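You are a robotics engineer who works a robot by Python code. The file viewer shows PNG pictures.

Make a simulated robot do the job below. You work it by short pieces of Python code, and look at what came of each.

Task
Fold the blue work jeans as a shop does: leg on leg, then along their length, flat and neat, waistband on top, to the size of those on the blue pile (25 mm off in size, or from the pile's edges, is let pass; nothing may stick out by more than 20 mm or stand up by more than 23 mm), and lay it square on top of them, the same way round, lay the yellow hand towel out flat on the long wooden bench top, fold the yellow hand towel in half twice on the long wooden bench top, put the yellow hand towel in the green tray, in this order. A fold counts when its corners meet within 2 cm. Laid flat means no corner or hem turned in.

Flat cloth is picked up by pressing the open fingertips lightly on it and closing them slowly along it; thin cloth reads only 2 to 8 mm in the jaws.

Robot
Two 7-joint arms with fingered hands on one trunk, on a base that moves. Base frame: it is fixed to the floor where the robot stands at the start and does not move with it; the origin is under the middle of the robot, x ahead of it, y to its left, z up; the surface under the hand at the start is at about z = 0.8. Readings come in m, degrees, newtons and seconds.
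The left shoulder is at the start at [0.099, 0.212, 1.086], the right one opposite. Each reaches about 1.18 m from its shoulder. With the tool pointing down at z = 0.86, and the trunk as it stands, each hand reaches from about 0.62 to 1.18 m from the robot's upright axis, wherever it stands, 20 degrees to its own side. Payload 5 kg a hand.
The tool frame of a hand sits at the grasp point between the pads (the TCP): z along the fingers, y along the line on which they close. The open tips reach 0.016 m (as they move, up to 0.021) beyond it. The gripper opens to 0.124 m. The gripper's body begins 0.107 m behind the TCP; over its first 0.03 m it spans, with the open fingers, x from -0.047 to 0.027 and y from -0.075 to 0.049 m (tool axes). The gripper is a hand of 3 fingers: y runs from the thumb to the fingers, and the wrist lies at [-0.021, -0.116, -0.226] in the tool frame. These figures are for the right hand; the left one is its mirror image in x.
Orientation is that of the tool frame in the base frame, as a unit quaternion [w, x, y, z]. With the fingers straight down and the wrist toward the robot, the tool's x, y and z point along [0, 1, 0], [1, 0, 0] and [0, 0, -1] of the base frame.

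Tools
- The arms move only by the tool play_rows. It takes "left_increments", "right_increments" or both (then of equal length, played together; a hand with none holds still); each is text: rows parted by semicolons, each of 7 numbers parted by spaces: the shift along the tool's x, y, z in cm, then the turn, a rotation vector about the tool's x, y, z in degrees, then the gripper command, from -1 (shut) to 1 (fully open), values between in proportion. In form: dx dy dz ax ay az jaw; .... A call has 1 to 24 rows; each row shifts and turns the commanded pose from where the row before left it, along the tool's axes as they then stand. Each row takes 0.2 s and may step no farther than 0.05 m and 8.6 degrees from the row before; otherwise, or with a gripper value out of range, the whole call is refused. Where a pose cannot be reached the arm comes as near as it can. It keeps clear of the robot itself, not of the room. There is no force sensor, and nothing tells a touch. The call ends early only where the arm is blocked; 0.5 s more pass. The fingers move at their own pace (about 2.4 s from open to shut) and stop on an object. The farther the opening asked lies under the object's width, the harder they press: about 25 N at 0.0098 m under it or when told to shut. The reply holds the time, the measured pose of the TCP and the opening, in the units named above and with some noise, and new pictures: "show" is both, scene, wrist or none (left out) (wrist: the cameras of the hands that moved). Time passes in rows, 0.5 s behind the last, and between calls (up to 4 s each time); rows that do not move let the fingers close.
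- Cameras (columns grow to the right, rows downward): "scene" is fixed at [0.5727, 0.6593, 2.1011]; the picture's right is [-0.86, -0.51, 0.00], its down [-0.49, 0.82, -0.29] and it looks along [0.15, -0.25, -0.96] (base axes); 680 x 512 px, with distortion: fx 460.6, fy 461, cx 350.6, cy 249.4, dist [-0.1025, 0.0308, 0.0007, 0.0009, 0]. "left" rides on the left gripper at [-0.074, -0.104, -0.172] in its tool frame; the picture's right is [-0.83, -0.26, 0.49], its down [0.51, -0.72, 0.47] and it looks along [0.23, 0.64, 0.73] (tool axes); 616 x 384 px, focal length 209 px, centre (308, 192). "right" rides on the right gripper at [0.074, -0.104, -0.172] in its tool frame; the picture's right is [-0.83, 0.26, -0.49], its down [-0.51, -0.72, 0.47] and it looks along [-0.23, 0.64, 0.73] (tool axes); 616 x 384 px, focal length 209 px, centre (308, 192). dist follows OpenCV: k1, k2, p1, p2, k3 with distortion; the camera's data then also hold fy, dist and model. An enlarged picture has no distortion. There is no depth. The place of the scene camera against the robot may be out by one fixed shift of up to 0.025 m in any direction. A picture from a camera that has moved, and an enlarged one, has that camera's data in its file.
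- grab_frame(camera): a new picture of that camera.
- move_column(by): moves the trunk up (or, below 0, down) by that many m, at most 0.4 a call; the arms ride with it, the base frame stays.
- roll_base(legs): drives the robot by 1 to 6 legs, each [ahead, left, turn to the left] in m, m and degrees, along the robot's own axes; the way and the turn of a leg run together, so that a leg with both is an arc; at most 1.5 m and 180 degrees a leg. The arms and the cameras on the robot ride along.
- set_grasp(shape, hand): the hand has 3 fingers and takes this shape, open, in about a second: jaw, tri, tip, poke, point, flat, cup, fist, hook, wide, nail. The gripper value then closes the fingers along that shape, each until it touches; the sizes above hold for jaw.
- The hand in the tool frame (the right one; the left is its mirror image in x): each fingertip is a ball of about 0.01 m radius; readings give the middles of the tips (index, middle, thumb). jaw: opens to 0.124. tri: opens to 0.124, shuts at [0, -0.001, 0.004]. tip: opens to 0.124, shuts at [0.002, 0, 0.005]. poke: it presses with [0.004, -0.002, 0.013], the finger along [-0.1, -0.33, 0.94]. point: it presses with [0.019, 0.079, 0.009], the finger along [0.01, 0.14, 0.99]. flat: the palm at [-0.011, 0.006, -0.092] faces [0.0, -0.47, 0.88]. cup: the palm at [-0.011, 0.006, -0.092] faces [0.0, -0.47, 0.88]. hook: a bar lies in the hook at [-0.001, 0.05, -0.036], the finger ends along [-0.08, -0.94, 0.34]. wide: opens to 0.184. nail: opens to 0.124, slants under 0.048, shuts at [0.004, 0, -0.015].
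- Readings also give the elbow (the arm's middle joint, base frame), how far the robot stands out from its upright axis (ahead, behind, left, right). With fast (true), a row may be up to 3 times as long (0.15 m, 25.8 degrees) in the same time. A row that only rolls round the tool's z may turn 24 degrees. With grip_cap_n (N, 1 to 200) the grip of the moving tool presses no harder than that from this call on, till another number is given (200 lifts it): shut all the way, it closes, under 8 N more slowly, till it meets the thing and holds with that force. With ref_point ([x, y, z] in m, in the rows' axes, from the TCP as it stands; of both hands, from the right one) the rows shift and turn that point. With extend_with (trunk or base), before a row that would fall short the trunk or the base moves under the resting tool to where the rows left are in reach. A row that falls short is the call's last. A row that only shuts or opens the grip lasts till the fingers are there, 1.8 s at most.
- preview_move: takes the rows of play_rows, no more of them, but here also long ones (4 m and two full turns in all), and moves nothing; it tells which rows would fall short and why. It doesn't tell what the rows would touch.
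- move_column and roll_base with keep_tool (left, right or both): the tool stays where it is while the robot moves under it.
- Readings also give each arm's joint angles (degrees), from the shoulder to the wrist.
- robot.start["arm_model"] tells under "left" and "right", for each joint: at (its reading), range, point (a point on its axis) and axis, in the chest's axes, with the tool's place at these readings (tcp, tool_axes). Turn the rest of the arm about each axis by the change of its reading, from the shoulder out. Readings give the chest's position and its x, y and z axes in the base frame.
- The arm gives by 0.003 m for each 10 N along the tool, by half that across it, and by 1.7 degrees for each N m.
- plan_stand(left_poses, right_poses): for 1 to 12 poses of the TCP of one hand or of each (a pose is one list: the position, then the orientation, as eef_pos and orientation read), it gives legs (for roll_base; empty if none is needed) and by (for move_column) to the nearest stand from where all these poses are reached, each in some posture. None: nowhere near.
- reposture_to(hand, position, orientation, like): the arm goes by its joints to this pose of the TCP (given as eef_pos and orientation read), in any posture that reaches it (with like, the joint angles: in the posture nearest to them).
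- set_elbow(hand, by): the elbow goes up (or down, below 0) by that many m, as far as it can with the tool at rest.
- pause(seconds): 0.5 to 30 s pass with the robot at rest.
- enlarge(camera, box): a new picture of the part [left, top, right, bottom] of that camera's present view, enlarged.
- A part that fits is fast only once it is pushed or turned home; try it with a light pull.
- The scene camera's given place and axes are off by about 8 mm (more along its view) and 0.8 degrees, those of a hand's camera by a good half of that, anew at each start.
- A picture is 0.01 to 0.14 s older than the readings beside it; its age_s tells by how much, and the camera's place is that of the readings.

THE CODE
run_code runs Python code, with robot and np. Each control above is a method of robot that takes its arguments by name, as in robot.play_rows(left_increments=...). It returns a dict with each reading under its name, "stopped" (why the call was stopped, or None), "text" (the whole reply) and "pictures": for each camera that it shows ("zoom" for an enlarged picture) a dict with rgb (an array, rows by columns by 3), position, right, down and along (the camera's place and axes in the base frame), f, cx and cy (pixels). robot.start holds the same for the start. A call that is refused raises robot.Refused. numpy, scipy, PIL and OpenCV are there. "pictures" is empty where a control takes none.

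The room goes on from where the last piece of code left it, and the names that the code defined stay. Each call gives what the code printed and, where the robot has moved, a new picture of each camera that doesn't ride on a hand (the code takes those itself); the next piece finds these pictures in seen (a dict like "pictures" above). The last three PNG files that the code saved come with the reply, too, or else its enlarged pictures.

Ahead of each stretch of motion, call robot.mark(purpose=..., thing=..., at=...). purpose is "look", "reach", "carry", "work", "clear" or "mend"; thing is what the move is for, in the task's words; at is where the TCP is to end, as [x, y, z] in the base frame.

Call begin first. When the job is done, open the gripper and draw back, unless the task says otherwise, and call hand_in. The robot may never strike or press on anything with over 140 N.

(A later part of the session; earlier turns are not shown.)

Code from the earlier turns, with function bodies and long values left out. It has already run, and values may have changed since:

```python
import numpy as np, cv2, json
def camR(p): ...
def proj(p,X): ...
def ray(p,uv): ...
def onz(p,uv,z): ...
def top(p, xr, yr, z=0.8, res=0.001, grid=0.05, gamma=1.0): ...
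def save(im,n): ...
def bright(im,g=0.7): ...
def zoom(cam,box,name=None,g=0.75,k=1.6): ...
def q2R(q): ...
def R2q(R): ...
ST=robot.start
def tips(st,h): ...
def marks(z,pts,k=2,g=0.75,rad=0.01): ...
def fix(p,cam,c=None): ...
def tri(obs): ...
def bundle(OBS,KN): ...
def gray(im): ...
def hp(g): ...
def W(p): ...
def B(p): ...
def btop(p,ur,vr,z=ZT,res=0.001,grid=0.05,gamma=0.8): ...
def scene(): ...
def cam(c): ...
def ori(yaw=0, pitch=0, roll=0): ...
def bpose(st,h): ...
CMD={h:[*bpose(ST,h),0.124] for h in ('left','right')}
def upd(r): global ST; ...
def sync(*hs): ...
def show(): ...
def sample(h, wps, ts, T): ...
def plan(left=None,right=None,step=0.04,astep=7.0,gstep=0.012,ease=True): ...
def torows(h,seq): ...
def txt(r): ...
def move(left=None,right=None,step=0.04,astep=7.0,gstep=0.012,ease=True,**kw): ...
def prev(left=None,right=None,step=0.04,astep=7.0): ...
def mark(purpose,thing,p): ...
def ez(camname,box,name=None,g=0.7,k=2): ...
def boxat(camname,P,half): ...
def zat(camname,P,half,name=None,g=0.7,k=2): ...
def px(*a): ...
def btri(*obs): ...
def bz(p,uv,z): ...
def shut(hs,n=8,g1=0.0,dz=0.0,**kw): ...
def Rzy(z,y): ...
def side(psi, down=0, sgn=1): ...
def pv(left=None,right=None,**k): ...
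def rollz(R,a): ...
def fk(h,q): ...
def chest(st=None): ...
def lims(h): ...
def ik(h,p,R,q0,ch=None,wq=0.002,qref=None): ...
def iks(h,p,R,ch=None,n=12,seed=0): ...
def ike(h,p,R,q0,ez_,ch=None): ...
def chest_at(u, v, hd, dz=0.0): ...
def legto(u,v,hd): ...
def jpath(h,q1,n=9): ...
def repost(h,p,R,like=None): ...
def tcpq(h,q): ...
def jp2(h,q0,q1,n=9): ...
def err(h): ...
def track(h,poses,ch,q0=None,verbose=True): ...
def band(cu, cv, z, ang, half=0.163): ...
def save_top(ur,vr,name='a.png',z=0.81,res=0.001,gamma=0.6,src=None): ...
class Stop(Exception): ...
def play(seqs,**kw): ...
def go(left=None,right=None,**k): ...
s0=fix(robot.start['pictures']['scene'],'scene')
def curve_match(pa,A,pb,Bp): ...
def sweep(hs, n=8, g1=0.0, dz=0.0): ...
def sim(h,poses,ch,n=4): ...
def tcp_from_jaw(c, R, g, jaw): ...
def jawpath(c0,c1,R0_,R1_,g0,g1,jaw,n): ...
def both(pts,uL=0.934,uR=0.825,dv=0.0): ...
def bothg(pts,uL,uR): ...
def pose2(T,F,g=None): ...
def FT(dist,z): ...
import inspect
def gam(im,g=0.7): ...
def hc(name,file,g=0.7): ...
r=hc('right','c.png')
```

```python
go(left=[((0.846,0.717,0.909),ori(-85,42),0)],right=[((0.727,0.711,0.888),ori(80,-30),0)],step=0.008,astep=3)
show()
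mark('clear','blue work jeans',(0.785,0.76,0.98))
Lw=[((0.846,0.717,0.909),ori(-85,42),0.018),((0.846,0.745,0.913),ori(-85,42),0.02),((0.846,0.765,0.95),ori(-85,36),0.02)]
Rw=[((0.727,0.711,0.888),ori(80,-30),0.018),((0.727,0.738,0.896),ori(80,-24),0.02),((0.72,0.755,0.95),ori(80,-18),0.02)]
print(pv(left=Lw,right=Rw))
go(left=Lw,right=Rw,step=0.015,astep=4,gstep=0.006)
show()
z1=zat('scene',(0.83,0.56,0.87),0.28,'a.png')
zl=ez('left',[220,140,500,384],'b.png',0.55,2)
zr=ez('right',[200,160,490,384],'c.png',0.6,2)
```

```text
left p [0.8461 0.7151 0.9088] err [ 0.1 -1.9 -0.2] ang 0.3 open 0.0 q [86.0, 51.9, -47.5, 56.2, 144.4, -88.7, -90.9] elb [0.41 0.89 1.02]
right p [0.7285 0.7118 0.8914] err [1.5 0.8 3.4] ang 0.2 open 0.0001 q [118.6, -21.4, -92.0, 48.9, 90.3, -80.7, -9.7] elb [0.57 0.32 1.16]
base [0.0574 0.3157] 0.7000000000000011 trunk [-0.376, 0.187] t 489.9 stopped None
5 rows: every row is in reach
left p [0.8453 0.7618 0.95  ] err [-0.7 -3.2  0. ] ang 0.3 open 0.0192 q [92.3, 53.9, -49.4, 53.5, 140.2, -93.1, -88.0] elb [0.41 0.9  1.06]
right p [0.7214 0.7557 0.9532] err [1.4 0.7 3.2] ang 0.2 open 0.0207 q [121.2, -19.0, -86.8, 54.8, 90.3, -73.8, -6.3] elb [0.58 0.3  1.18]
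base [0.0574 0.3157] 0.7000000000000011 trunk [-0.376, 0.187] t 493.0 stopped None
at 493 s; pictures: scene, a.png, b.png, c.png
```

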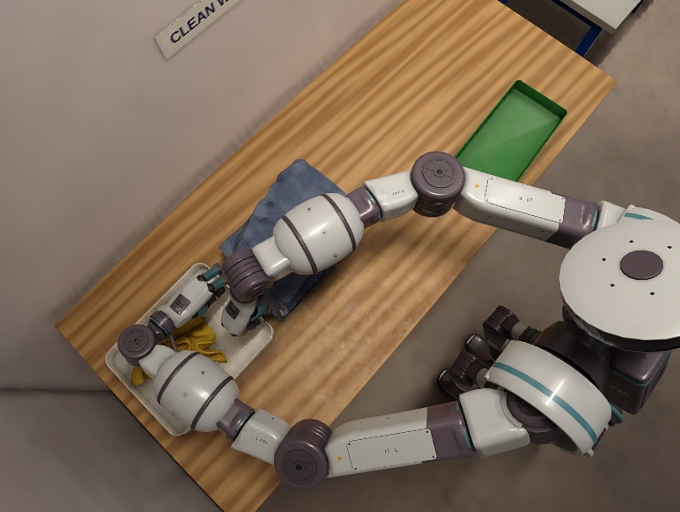

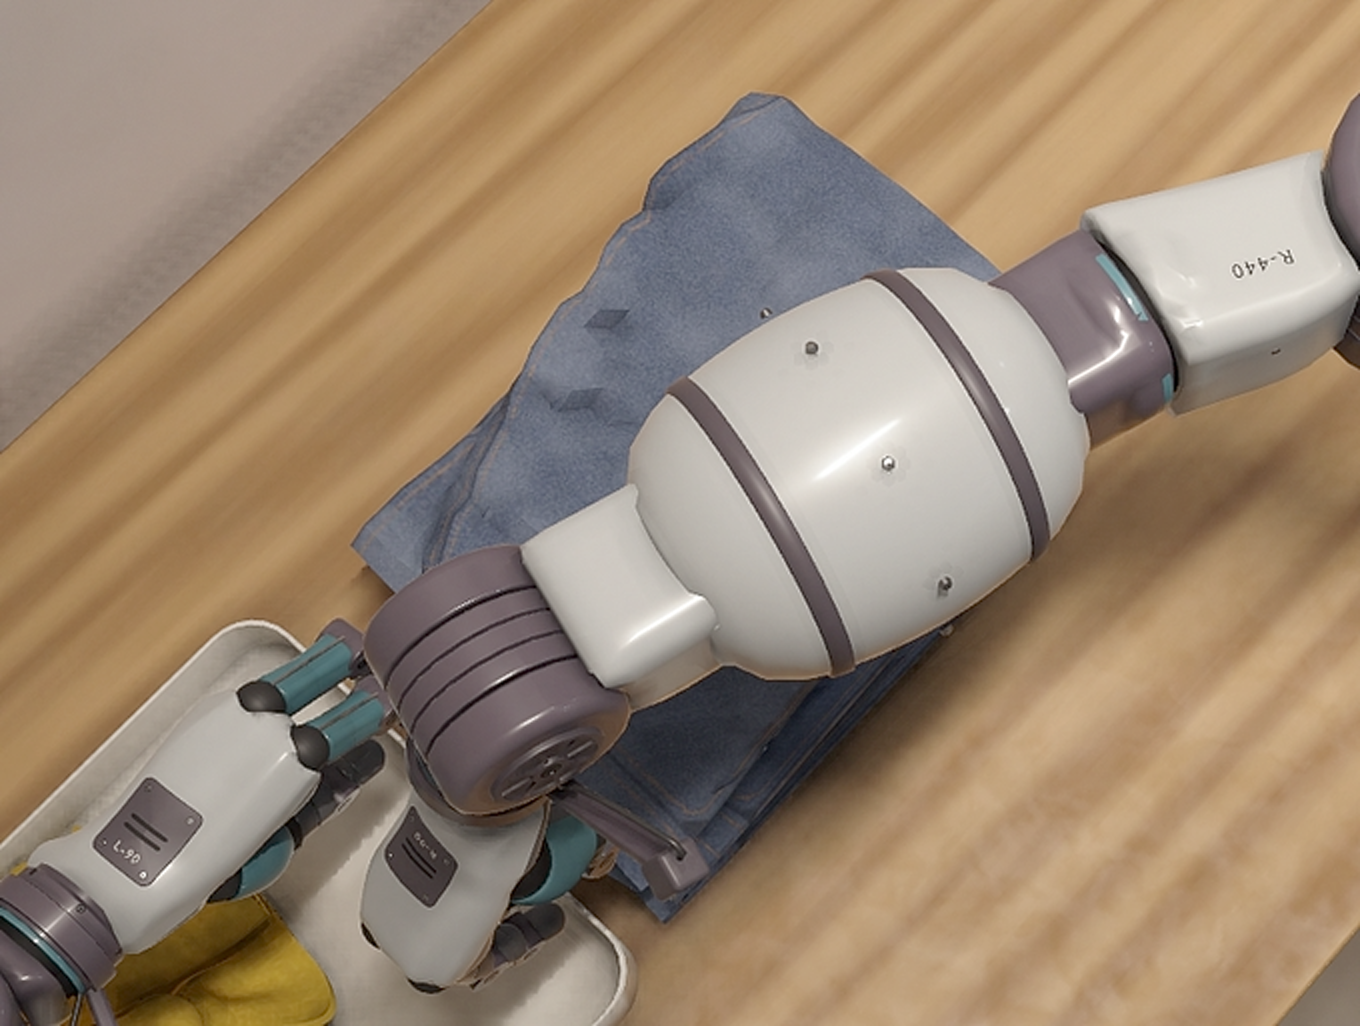

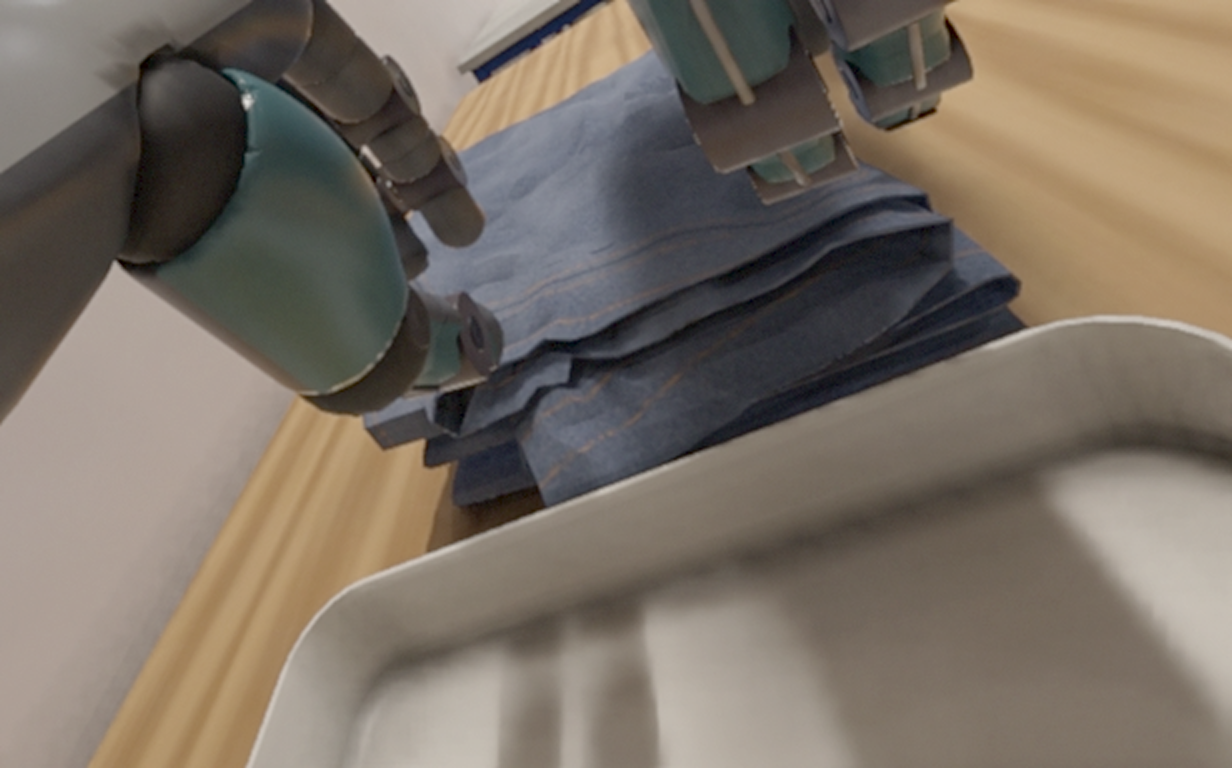

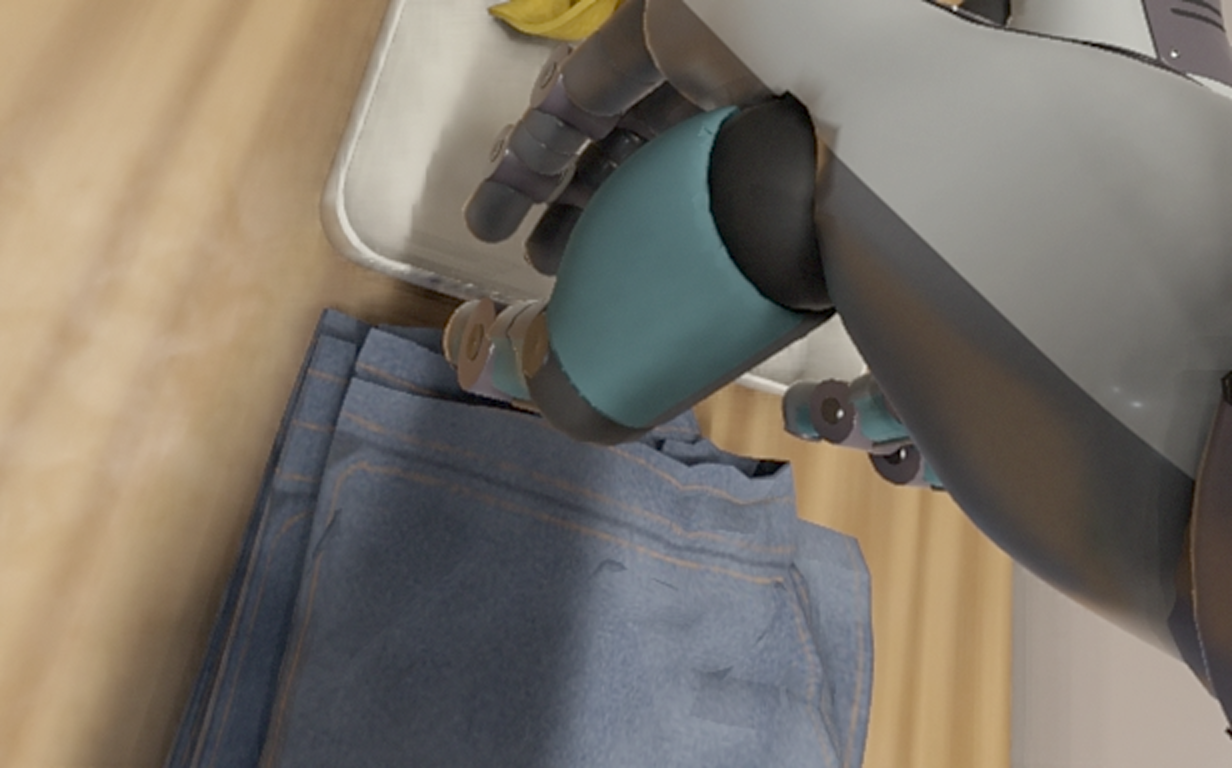

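```python
zlA,zrA,zsA=zl,zr,z1
print('near corner lower',btri((zl,(950,222)),(zr,(372,327))))
print('near corner upper',btri((zl,(925,198)),(zr,(352,378))))
print('pile corner',btri((zl,(1019,280)),(zr,(325,310)),(z1,(668,921))))
print('left fold far corner',btri((zl,(364,425)),(zr,(858,538)),(z1,(352,545))))
print('waist far corner',btri((zl,(437,397)),(zr,(790,462))))
print('far corner of low layer top',btri((zl,(518,430)),(zr,(698,440))))
for uv,z in [((545,500),0.85),((545,500),0.86),((700,445),0.86),((880,335),0.865)]: print(uv,z,bz(zl,uv,z).round(3))
```

```text
near corner lower (array([0.7045, 0.7319, 0.8764]), [array([-4.,  0.]), array([-2., -2.])])
near corner upper (array([0.7031, 0.7129, 0.8756]), [array([-4.,  0.]), array([-2., -2.])])
pile corner (array([0.6913, 0.7301, 0.8437]), [array([ 7., -0.]), array([-5.,  8.]), array([-7.,  0.])])
left fold far corner (array([0.9542, 0.6989, 0.8791]), [array([0., 0.]), array([-0.,  8.]), array([-4.,  4.])])
waist far corner (array([0.8955, 0.7257, 0.8929]), [array([-1., -0.]), array([-1., -0.])])
far corner of low layer top (array([0.8744, 0.724 , 0.8608]), [array([4., 1.]), array([3., 1.])])
(545, 500) 0.85 [0.869 0.752 0.85 ]
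(545, 500) 0.86 [0.863 0.763 0.86 ]
(700, 445) 0.86 [0.804 0.764 0.86 ]
(880, 335) 0.865 [0.74  0.754 0.865]
at 493 s; pictures: none, as the robot has not moved
```

```python
mark('clear','blue work jeans',(0.56,0.42,1.0))
Lw=[((0.835,0.79,0.985),ori(-80,20),0.02)]
Rw=[((0.66,0.66,1.0),ori(70,-8),0.02),((0.58,0.42,0.98),ori(45,10),0.02)]
print(pv(left=Lw,right=Rw))
track('right',[(p,R) for p,R,g in Rw],chest())
```

```text
Traceback (most recent call last):
  File "code164", line 5, in <module>
    print(pv(left=Lw,right=Rw))
          ~~^^^^^^^^^^^^^^^^^^
  File "code17", line 3, in pv
    s=plan(left,right,**k); N=len(next(iter(s.values())))
  File "code9", line 31, in plan
    k=np.arange(n+1.); s=[tuple(CMD[h])]+sample(h,w,k,k[1:])
                                         ~~~~~~^^^^^^^^^^^^^
  File "code9", line 25, in sample
    Pi=PchipInterpolator(ts,np.array(P))(T); Ri=Slerp(ts,Rot.from_matrix(Rs))(np.clip(T,0,ts[-1])).as_matrix(); Gi=np.interp(T,ts,G)
       ~~~~~~~~~~~~~~~~~^^^^^^^^^^^^^^^^
ValueError: The length of `y` along `axis`=0 doesn't match the length of `x`
at 493 s; pictures: none, as the robot has not moved
```

```python
Lw=[((0.84,0.78,0.97),ori(-83,28),0.02),((0.835,0.79,0.985),ori(-80,20),0.02)]
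print(pv(left=Lw,right=Rw))
track('right',[(p,R) for p,R,g in Rw],chest())
```

```text
11 rows: every row is in reach
   right [0.66 0.66 1.  ] [121.   1. -83.  91.  80. -70.  21.] e 0.000 m 24 elb [0.62 0.14 1.18]
   right [0.58 0.42 0.98] [109.  35. -78. 138.  47. -75.  59.] e 0.000 m 5 elb [ 0.55 -0.13  1.1 ]
at 493 s; pictures: scene
```

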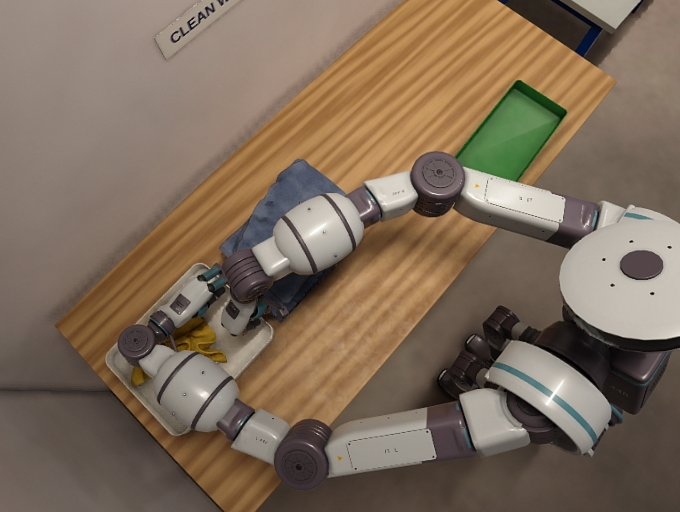

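```python
Rw=[((0.66,0.66,1.0),ori(72,-10),0.02),((0.595,0.38,0.98),ori(60,0),0.02)]
track('right',[(p,R) for p,R,g in Rw],chest())
go(left=Lw,right=Rw)
show()
z2=zat('scene',(0.83,0.55,0.87),0.28,'a.png')
zl2=ez('left',[200,100,560,384],'b.png',0.55,2)
r2=hc('right','c.png',0.6)
```

```text
right [0.66 0.66 1.  ] [122.   0. -83.  89.  82. -71.  18.] e 0.000 m 23 elb [0.62 0.14 1.19]
   right [0.6  0.38 0.98] [113.  39. -77. 131.  70. -68.  34.] e 0.000 m 12 elb [ 0.53 -0.17  1.13]
left p [0.8341 0.7895 0.9845] err [-0.9 -0.5 -0.5] ang 0.1 open 0.0192 q [97.4, 59.8, -52.6, 64.0, 128.1, -88.2, -77.4] elb [0.39 0.93 1.1 ]
right p [0.5963 0.3799 0.9818] err [ 1.3 -0.1  1.8] ang 0.2 open 0.0207 q [120.2, 40.1, -85.5, 131.2, 71.1, -62.2, 36.1] elb [ 0.53 -0.17  1.18]
base [0.0574 0.3159] 0.7000000000000011 trunk [-0.376, 0.187] t 496.0 stopped None
at 496 s; pictures: scene, a.png, b.png, c.png
```

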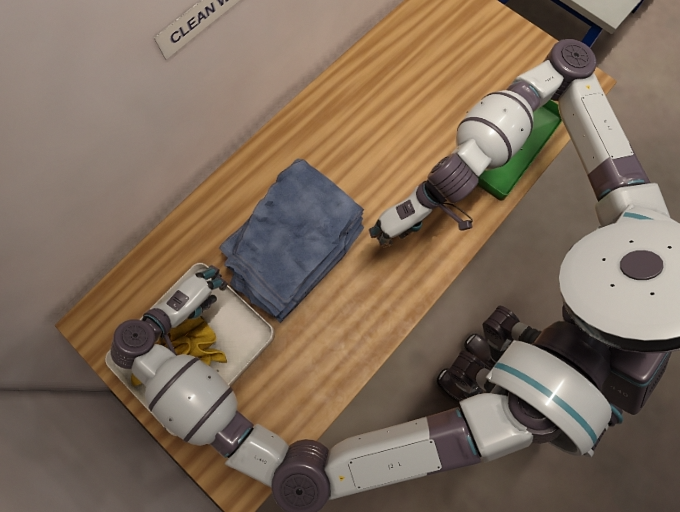

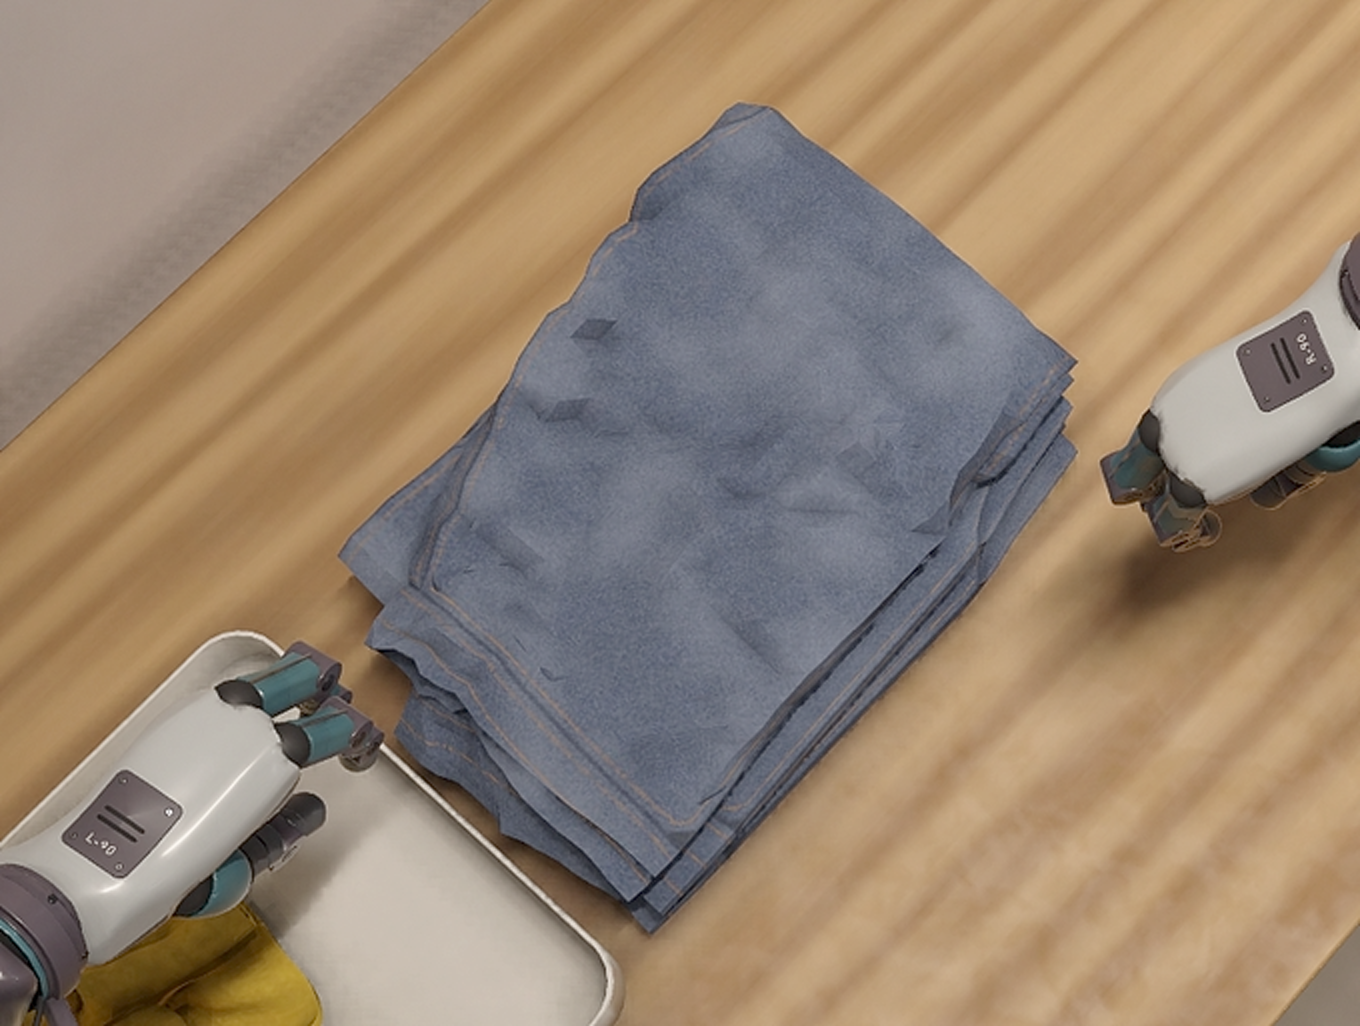

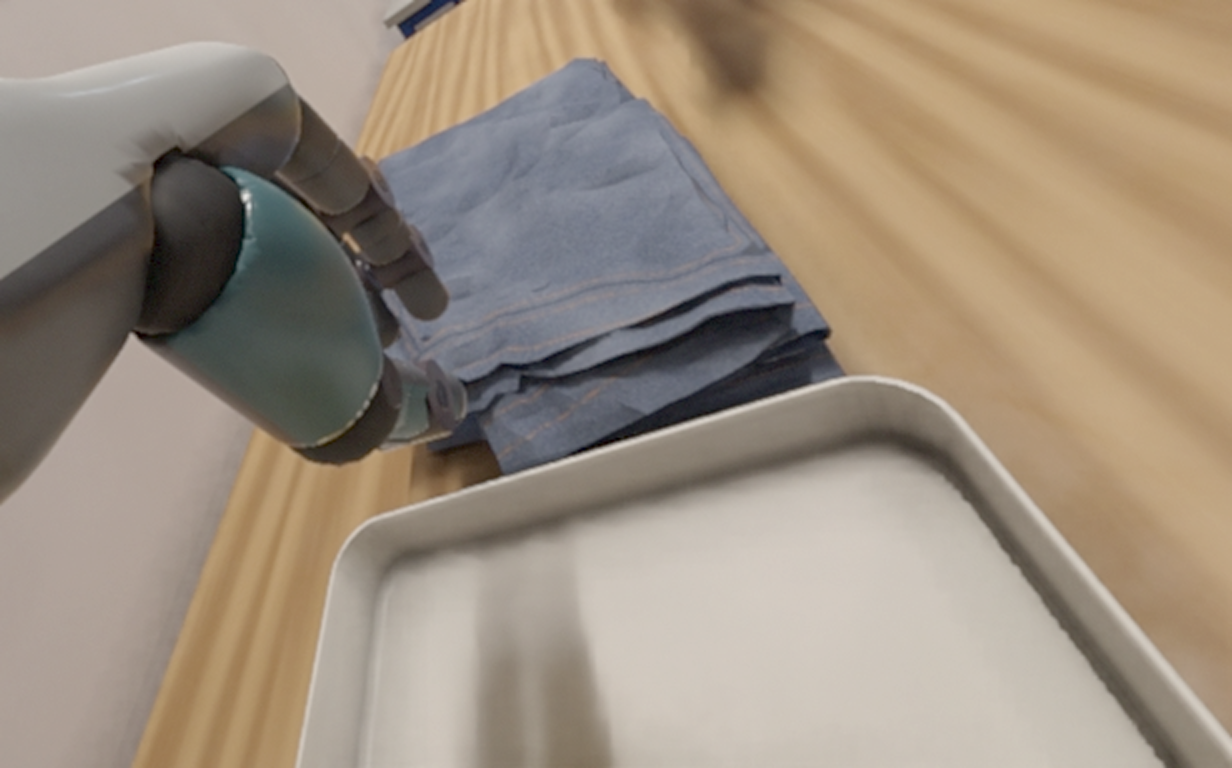

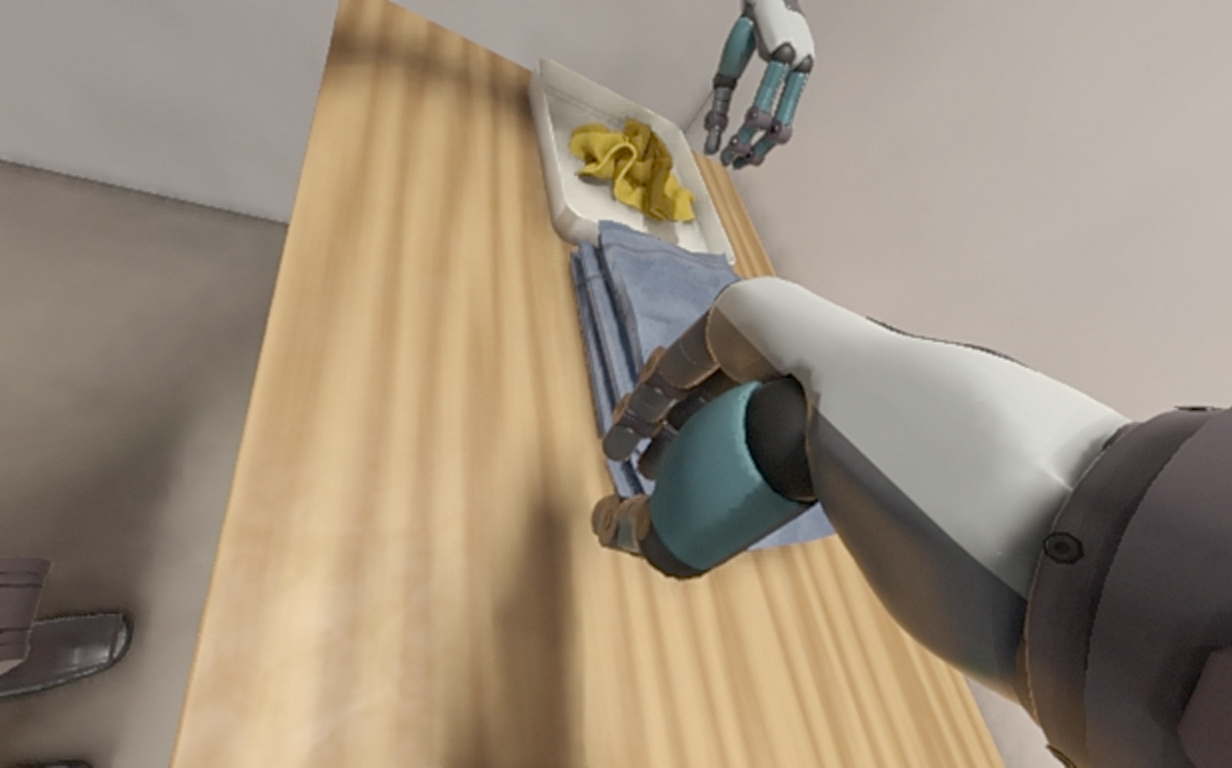

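```python
pts={'low1':((394,735),0.85),'low2':((420,762),0.845),'low3':((502,833),0.855),'low4':((560,860),0.86),'low5':((632,900),0.875),
'pilecorner':((650,933),0.81),'pilecornertop':((662,915),0.845),'waistfar':((364,644),0.893),'leftfoldfar':((338,556),0.879),
'rf_near':((1077,362),0.87),'rf_far':((770,106),0.885),'far1':((737,102),0.885),'far2':((638,190),0.885),'far3':((548,316),0.895),'far4':((497,402),0.89),
'near1':((940,545),0.875),'near2':((790,700),0.875),'near3':((672,862),0.876),'pile_rn':((1077,450),0.805),'pile_rn2':((1075,382),0.85)}
for k,(uv,z) in pts.items(): print(k,bz(z2,uv,z).round(3))
print('low corner',btri((z2,(502,833)),(zl2,(640,417))), btri((z2,(502,833)),(zlA,(745,412))))
sc=scene()
A=btop(sc,(0.62,1.05),(0.28,0.82),z=0.87,res=0.0005,gamma=0.6); Bm=btop(s0,(0.62,1.05),(0.28,0.82),z=0.845,res=0.0005,gamma=0.6)
save(A,'a.png'); save(Bm,'b.png')
```

```text
low1 [0.869 0.746 0.85 ]
low2 [0.849 0.747 0.845]
low3 [0.785 0.744 0.855]
low4 [0.75  0.734 0.86 ]
low5 [0.703 0.724 0.875]
pilecorner [0.697 0.729 0.81 ]
pilecornertop [0.692 0.718 0.845]
waistfar [0.902 0.721 0.893]
leftfoldfar [0.954 0.696 0.879]
rf_near [0.73  0.337 0.87 ]
rf_far [0.965 0.341 0.885]
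far1 [0.981 0.352 0.885]
far2 [0.984 0.43  0.885]
far3 [0.963 0.522 0.895]
far4 [0.949 0.576 0.89 ]
near1 [0.714 0.471 0.875]
near2 [0.715 0.59  0.875]
near3 [0.701 0.695 0.876]
pile_rn [0.709 0.358 0.805]
pile_rn2 [0.728 0.341 0.85 ]
low corner (array([0.7879, 0.7443, 0.8477]), [array([-1., -1.]), array([ 2., -0.])]) (array([0.7881, 0.7443, 0.8474]), [array([-1., -1.]), array([ 3., -0.])])
at 496 s; pictures: a.png, b.png
```

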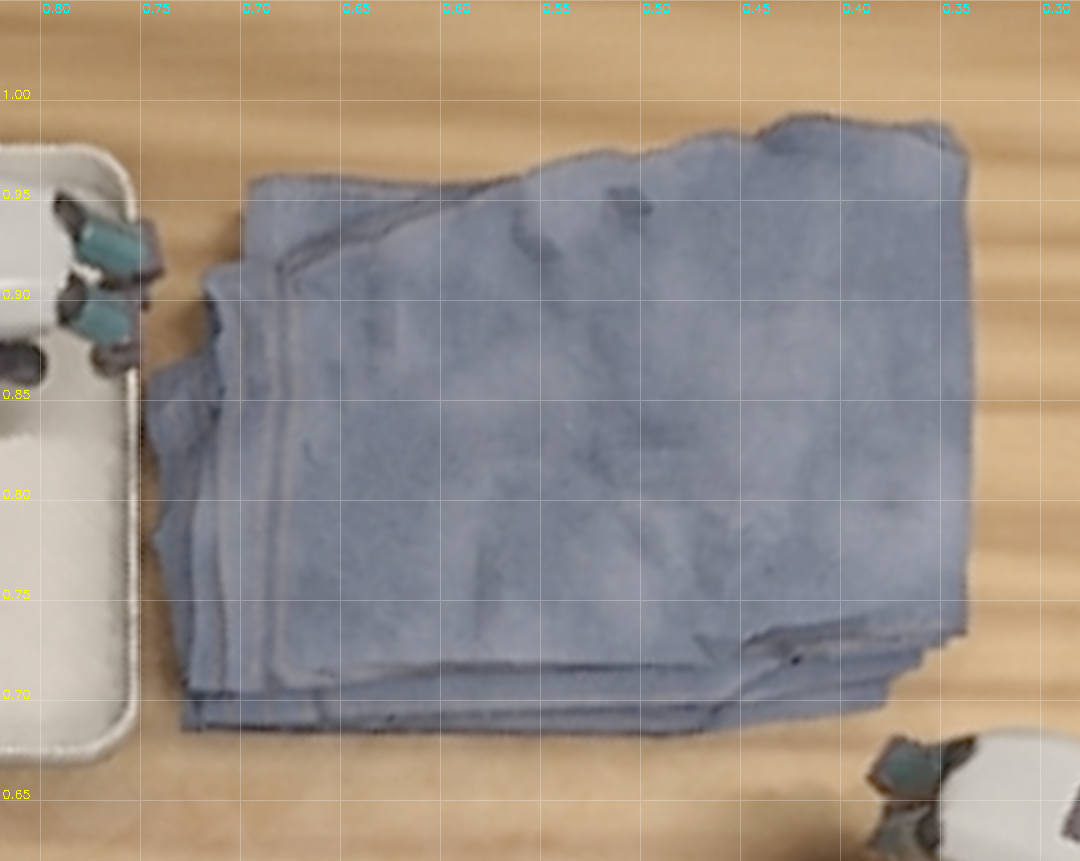

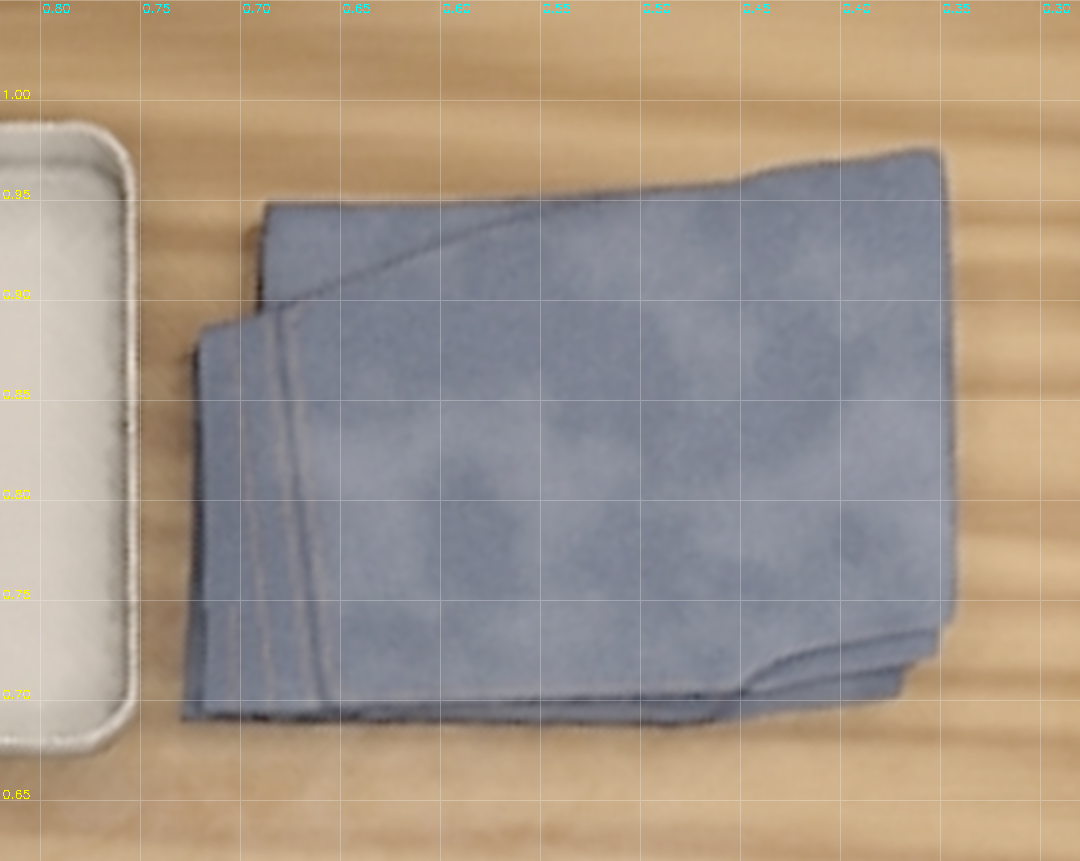

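```python
mark('mend','blue work jeans',(0.845,0.74,0.84))
rr=robot.set_grasp(shape='poke',hand='left'); upd(rr); print(rr['text'][:1500])
print([B(t).round(4) for t in tips(ST,'left')]); show(); print(CMD['left'][2])
p,R=bpose(ST,'left')[:2]
print([(R.T@(B(t)-p)).round(4) for t in tips(ST,'left')])
l=hc('left','b.png',0.6); r2=ez('right',[300,0,480,130],'c.png',0.6,2)
```

```text
clock: 497.6
left_eef_pos: [0.967, 0.6187, 0.9849]
left_orientation: [0.174, 0.985, -0.007, -0.002]
left_opening: 0.0001
left_shape: poke
left_fingertips: [[-0.0036, 0.0058, 0.0049], [0.0133, -0.0039, -0.0545], [-0.016, 0.001, -0.0445]]
left_joint angles: [97.4, 59.8, -52.6, 64.0, 128.1, -88.2, -77.5]
left_elbow: [0.5562, 0.8396, 1.096]
right_eef_pos: [0.6566, 0.261, 0.9821]
right_orientation: [0.001, 0.348, 0.938, 0.0]
right_opening: 0.0207
right_shape: jaw
right_fingertips: [[0.0077, 0.0191, 0.0054], [-0.0158, 0.018, 0.0057], [-0.0004, -0.02, 0.0033]]
right_joint angles: [120.2, 40.1, -85.5, 131.1, 71.2, -62.3, 36.1]
right_elbow: [0.4895, -0.2714, 1.1792]
trunk travel left (down, up): [-0.376, 0.187]
robot x, y, heading: [0.1155, 0.2994, -10.1]
stands out: [0.823, 0.278, 0.753, 0.57]
chest position: [0.1786, 0.2885, 1.1945]
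chest axes: [[0.8422, -0.1551, -0.5164], [0.181, 0.9835, -0.0001], [0.5079, -0.0934, 0.8563]]
[array([0.8316, 0.7813, 0.9823]), array([0.8432, 0.8133, 1.0347]), array([0.8158, 0.8003, 1.0271])]
left p [0.8339 0.7889 0.9849] err [-1.1 -1.1 -0.1] ang 0.1 open 0.0001 q [97.4, 59.8, -52.6, 64.0, 128.1, -88.2, -77.5] elb [0.39 0.93 1.1 ]
right p [0.5961 0.3794 0.9821] err [ 1.1 -0.6  2.1] ang 0.1 open 0.0207 q [120.2, 40.1, -85.5, 131.1, 71.2, -62.3, 36.1] elb [ 0.53 -0.17  1.18]
base [0.0574 0.3157] 0.7000000000000011 trunk [-0.376, 0.187] t 497.6 stopped None
0.02
[array([-0.0036,  0.0058,  0.0049]), array([ 0.0133, -0.0039, -0.0545]), array([-0.016 ,  0.001 , -0.0445])]
at 498 s; pictures: scene, b.png, c.png
```

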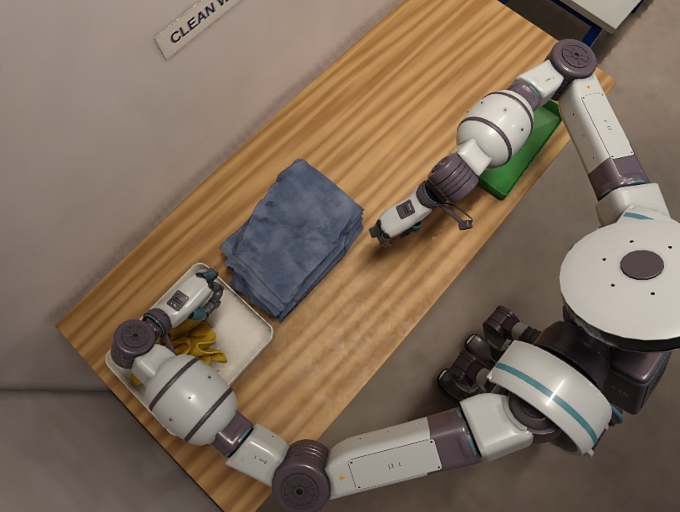

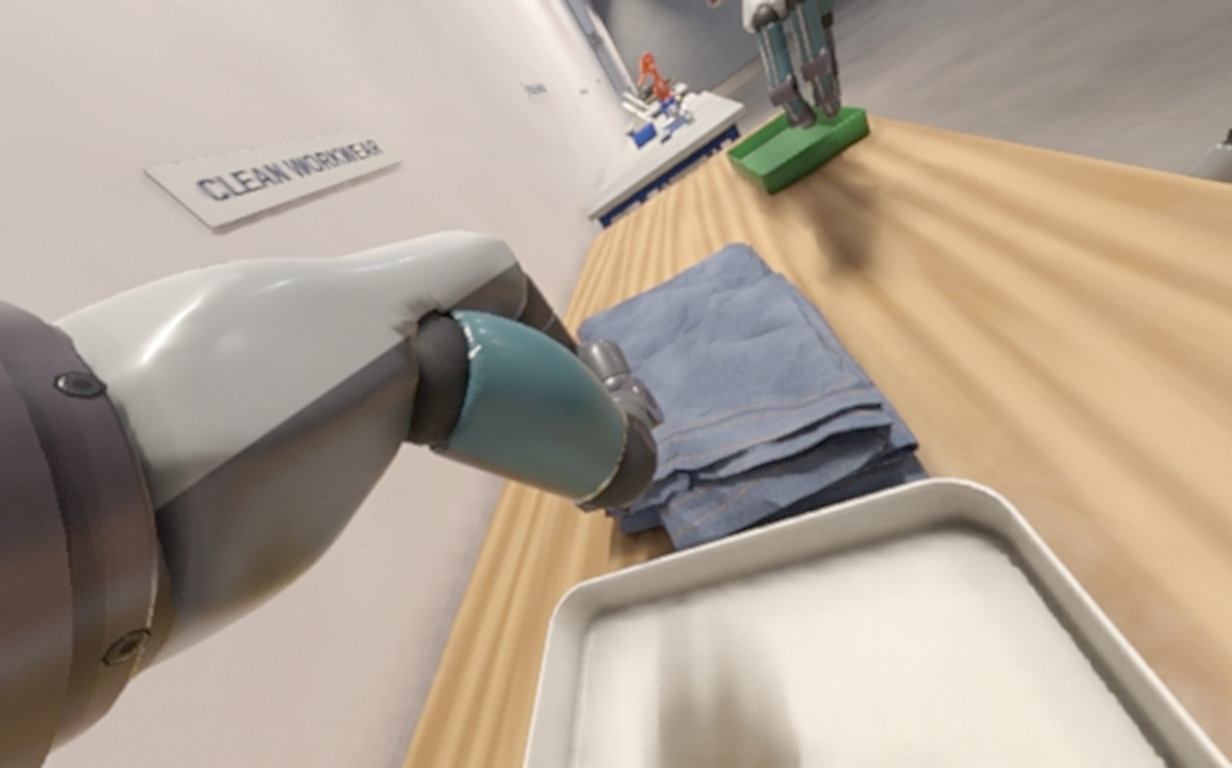

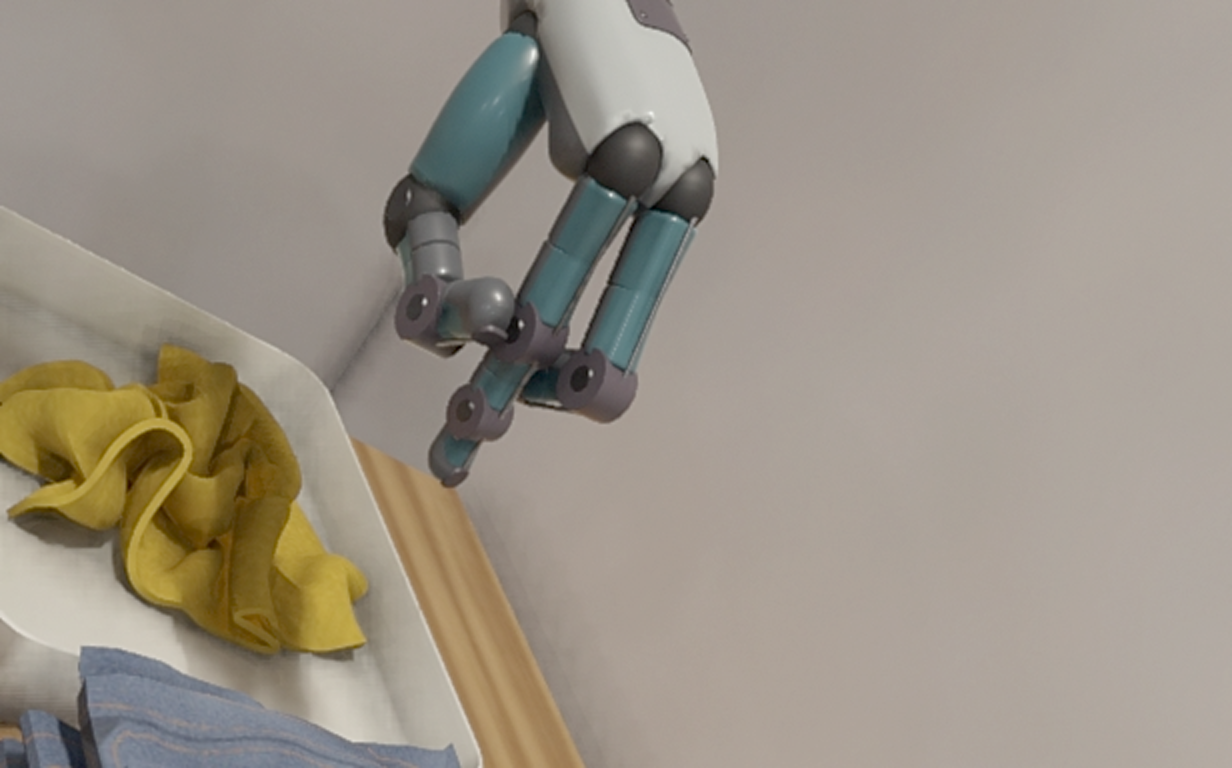

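```python
TIP=np.array([-0.0036,0.0058,0.0049])
def pk(c,pitch,yaw=-88,roll=0):
    R=ori(yaw,pitch,roll); return (np.array(c)-R@TIP,R,0.02)
go(left=[pk((0.845,0.762,0.92),30),pk((0.845,0.746,0.872),32)],step=0.03)
show(); print([B(t).round(4) for t in tips(ST,'left')])
go(left=[pk((0.845,0.744,0.855),32),pk((0.845,0.739,0.841),32)],step=0.006)
show(); print([B(t).round(4) for t in tips(ST,'left')])
z3=zat('scene',(0.80,0.72,0.87),0.14,'a.png')
zl3=ez('left',[220,140,500,340],'b.png',0.55,2)
zr3=ez('right',[270,70,420,170],'c.png',0.6,2)
```

```text
left p [0.8494 0.7518 0.8719] err [ 1.  -1.9 -1.2] ang 0.4 open 0.0001 q [90.6, 50.3, -51.9, 49.2, 135.6, -93.9, -94.2] elb [0.43 0.88 1.04]
right p [0.5957 0.3799 0.9814] err [ 0.7 -0.1  1.4] ang 0.1 open 0.0207 q [120.2, 40.1, -85.5, 131.1, 71.2, -62.3, 36.1] elb [ 0.53 -0.17  1.18]
base [0.0574 0.3157] 0.7000000000000011 trunk [-0.376, 0.187] t 499.7 stopped None
[array([0.8445, 0.7485, 0.8689]), array([0.8607, 0.7857, 0.9175]), array([0.8398, 0.7822, 0.912 ])]
left p [0.8491 0.7466 0.8429] err [0.8 0.  0.8] ang 0.2 open 0.0001 q [88.8, 48.9, -51.4, 47.6, 134.7, -93.5, -96.4] elb [0.43 0.87 1.02]
right p [0.5956 0.3802 0.9814] err [0.6 0.2 1.4] ang 0.1 open 0.0207 q [120.2, 40.1, -85.5, 131.1, 71.2, -62.3, 36.1] elb [ 0.53 -0.17  1.18]
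base [0.0574 0.3157] 0.7000000000000011 trunk [-0.376, 0.187] t 501.6 stopped None
[array([0.8453, 0.7429, 0.8405]), array([0.8606, 0.7806, 0.8885]), array([0.8389, 0.7765, 0.8834])]
at 502 s; pictures: scene, a.png, b.png, c.png
```

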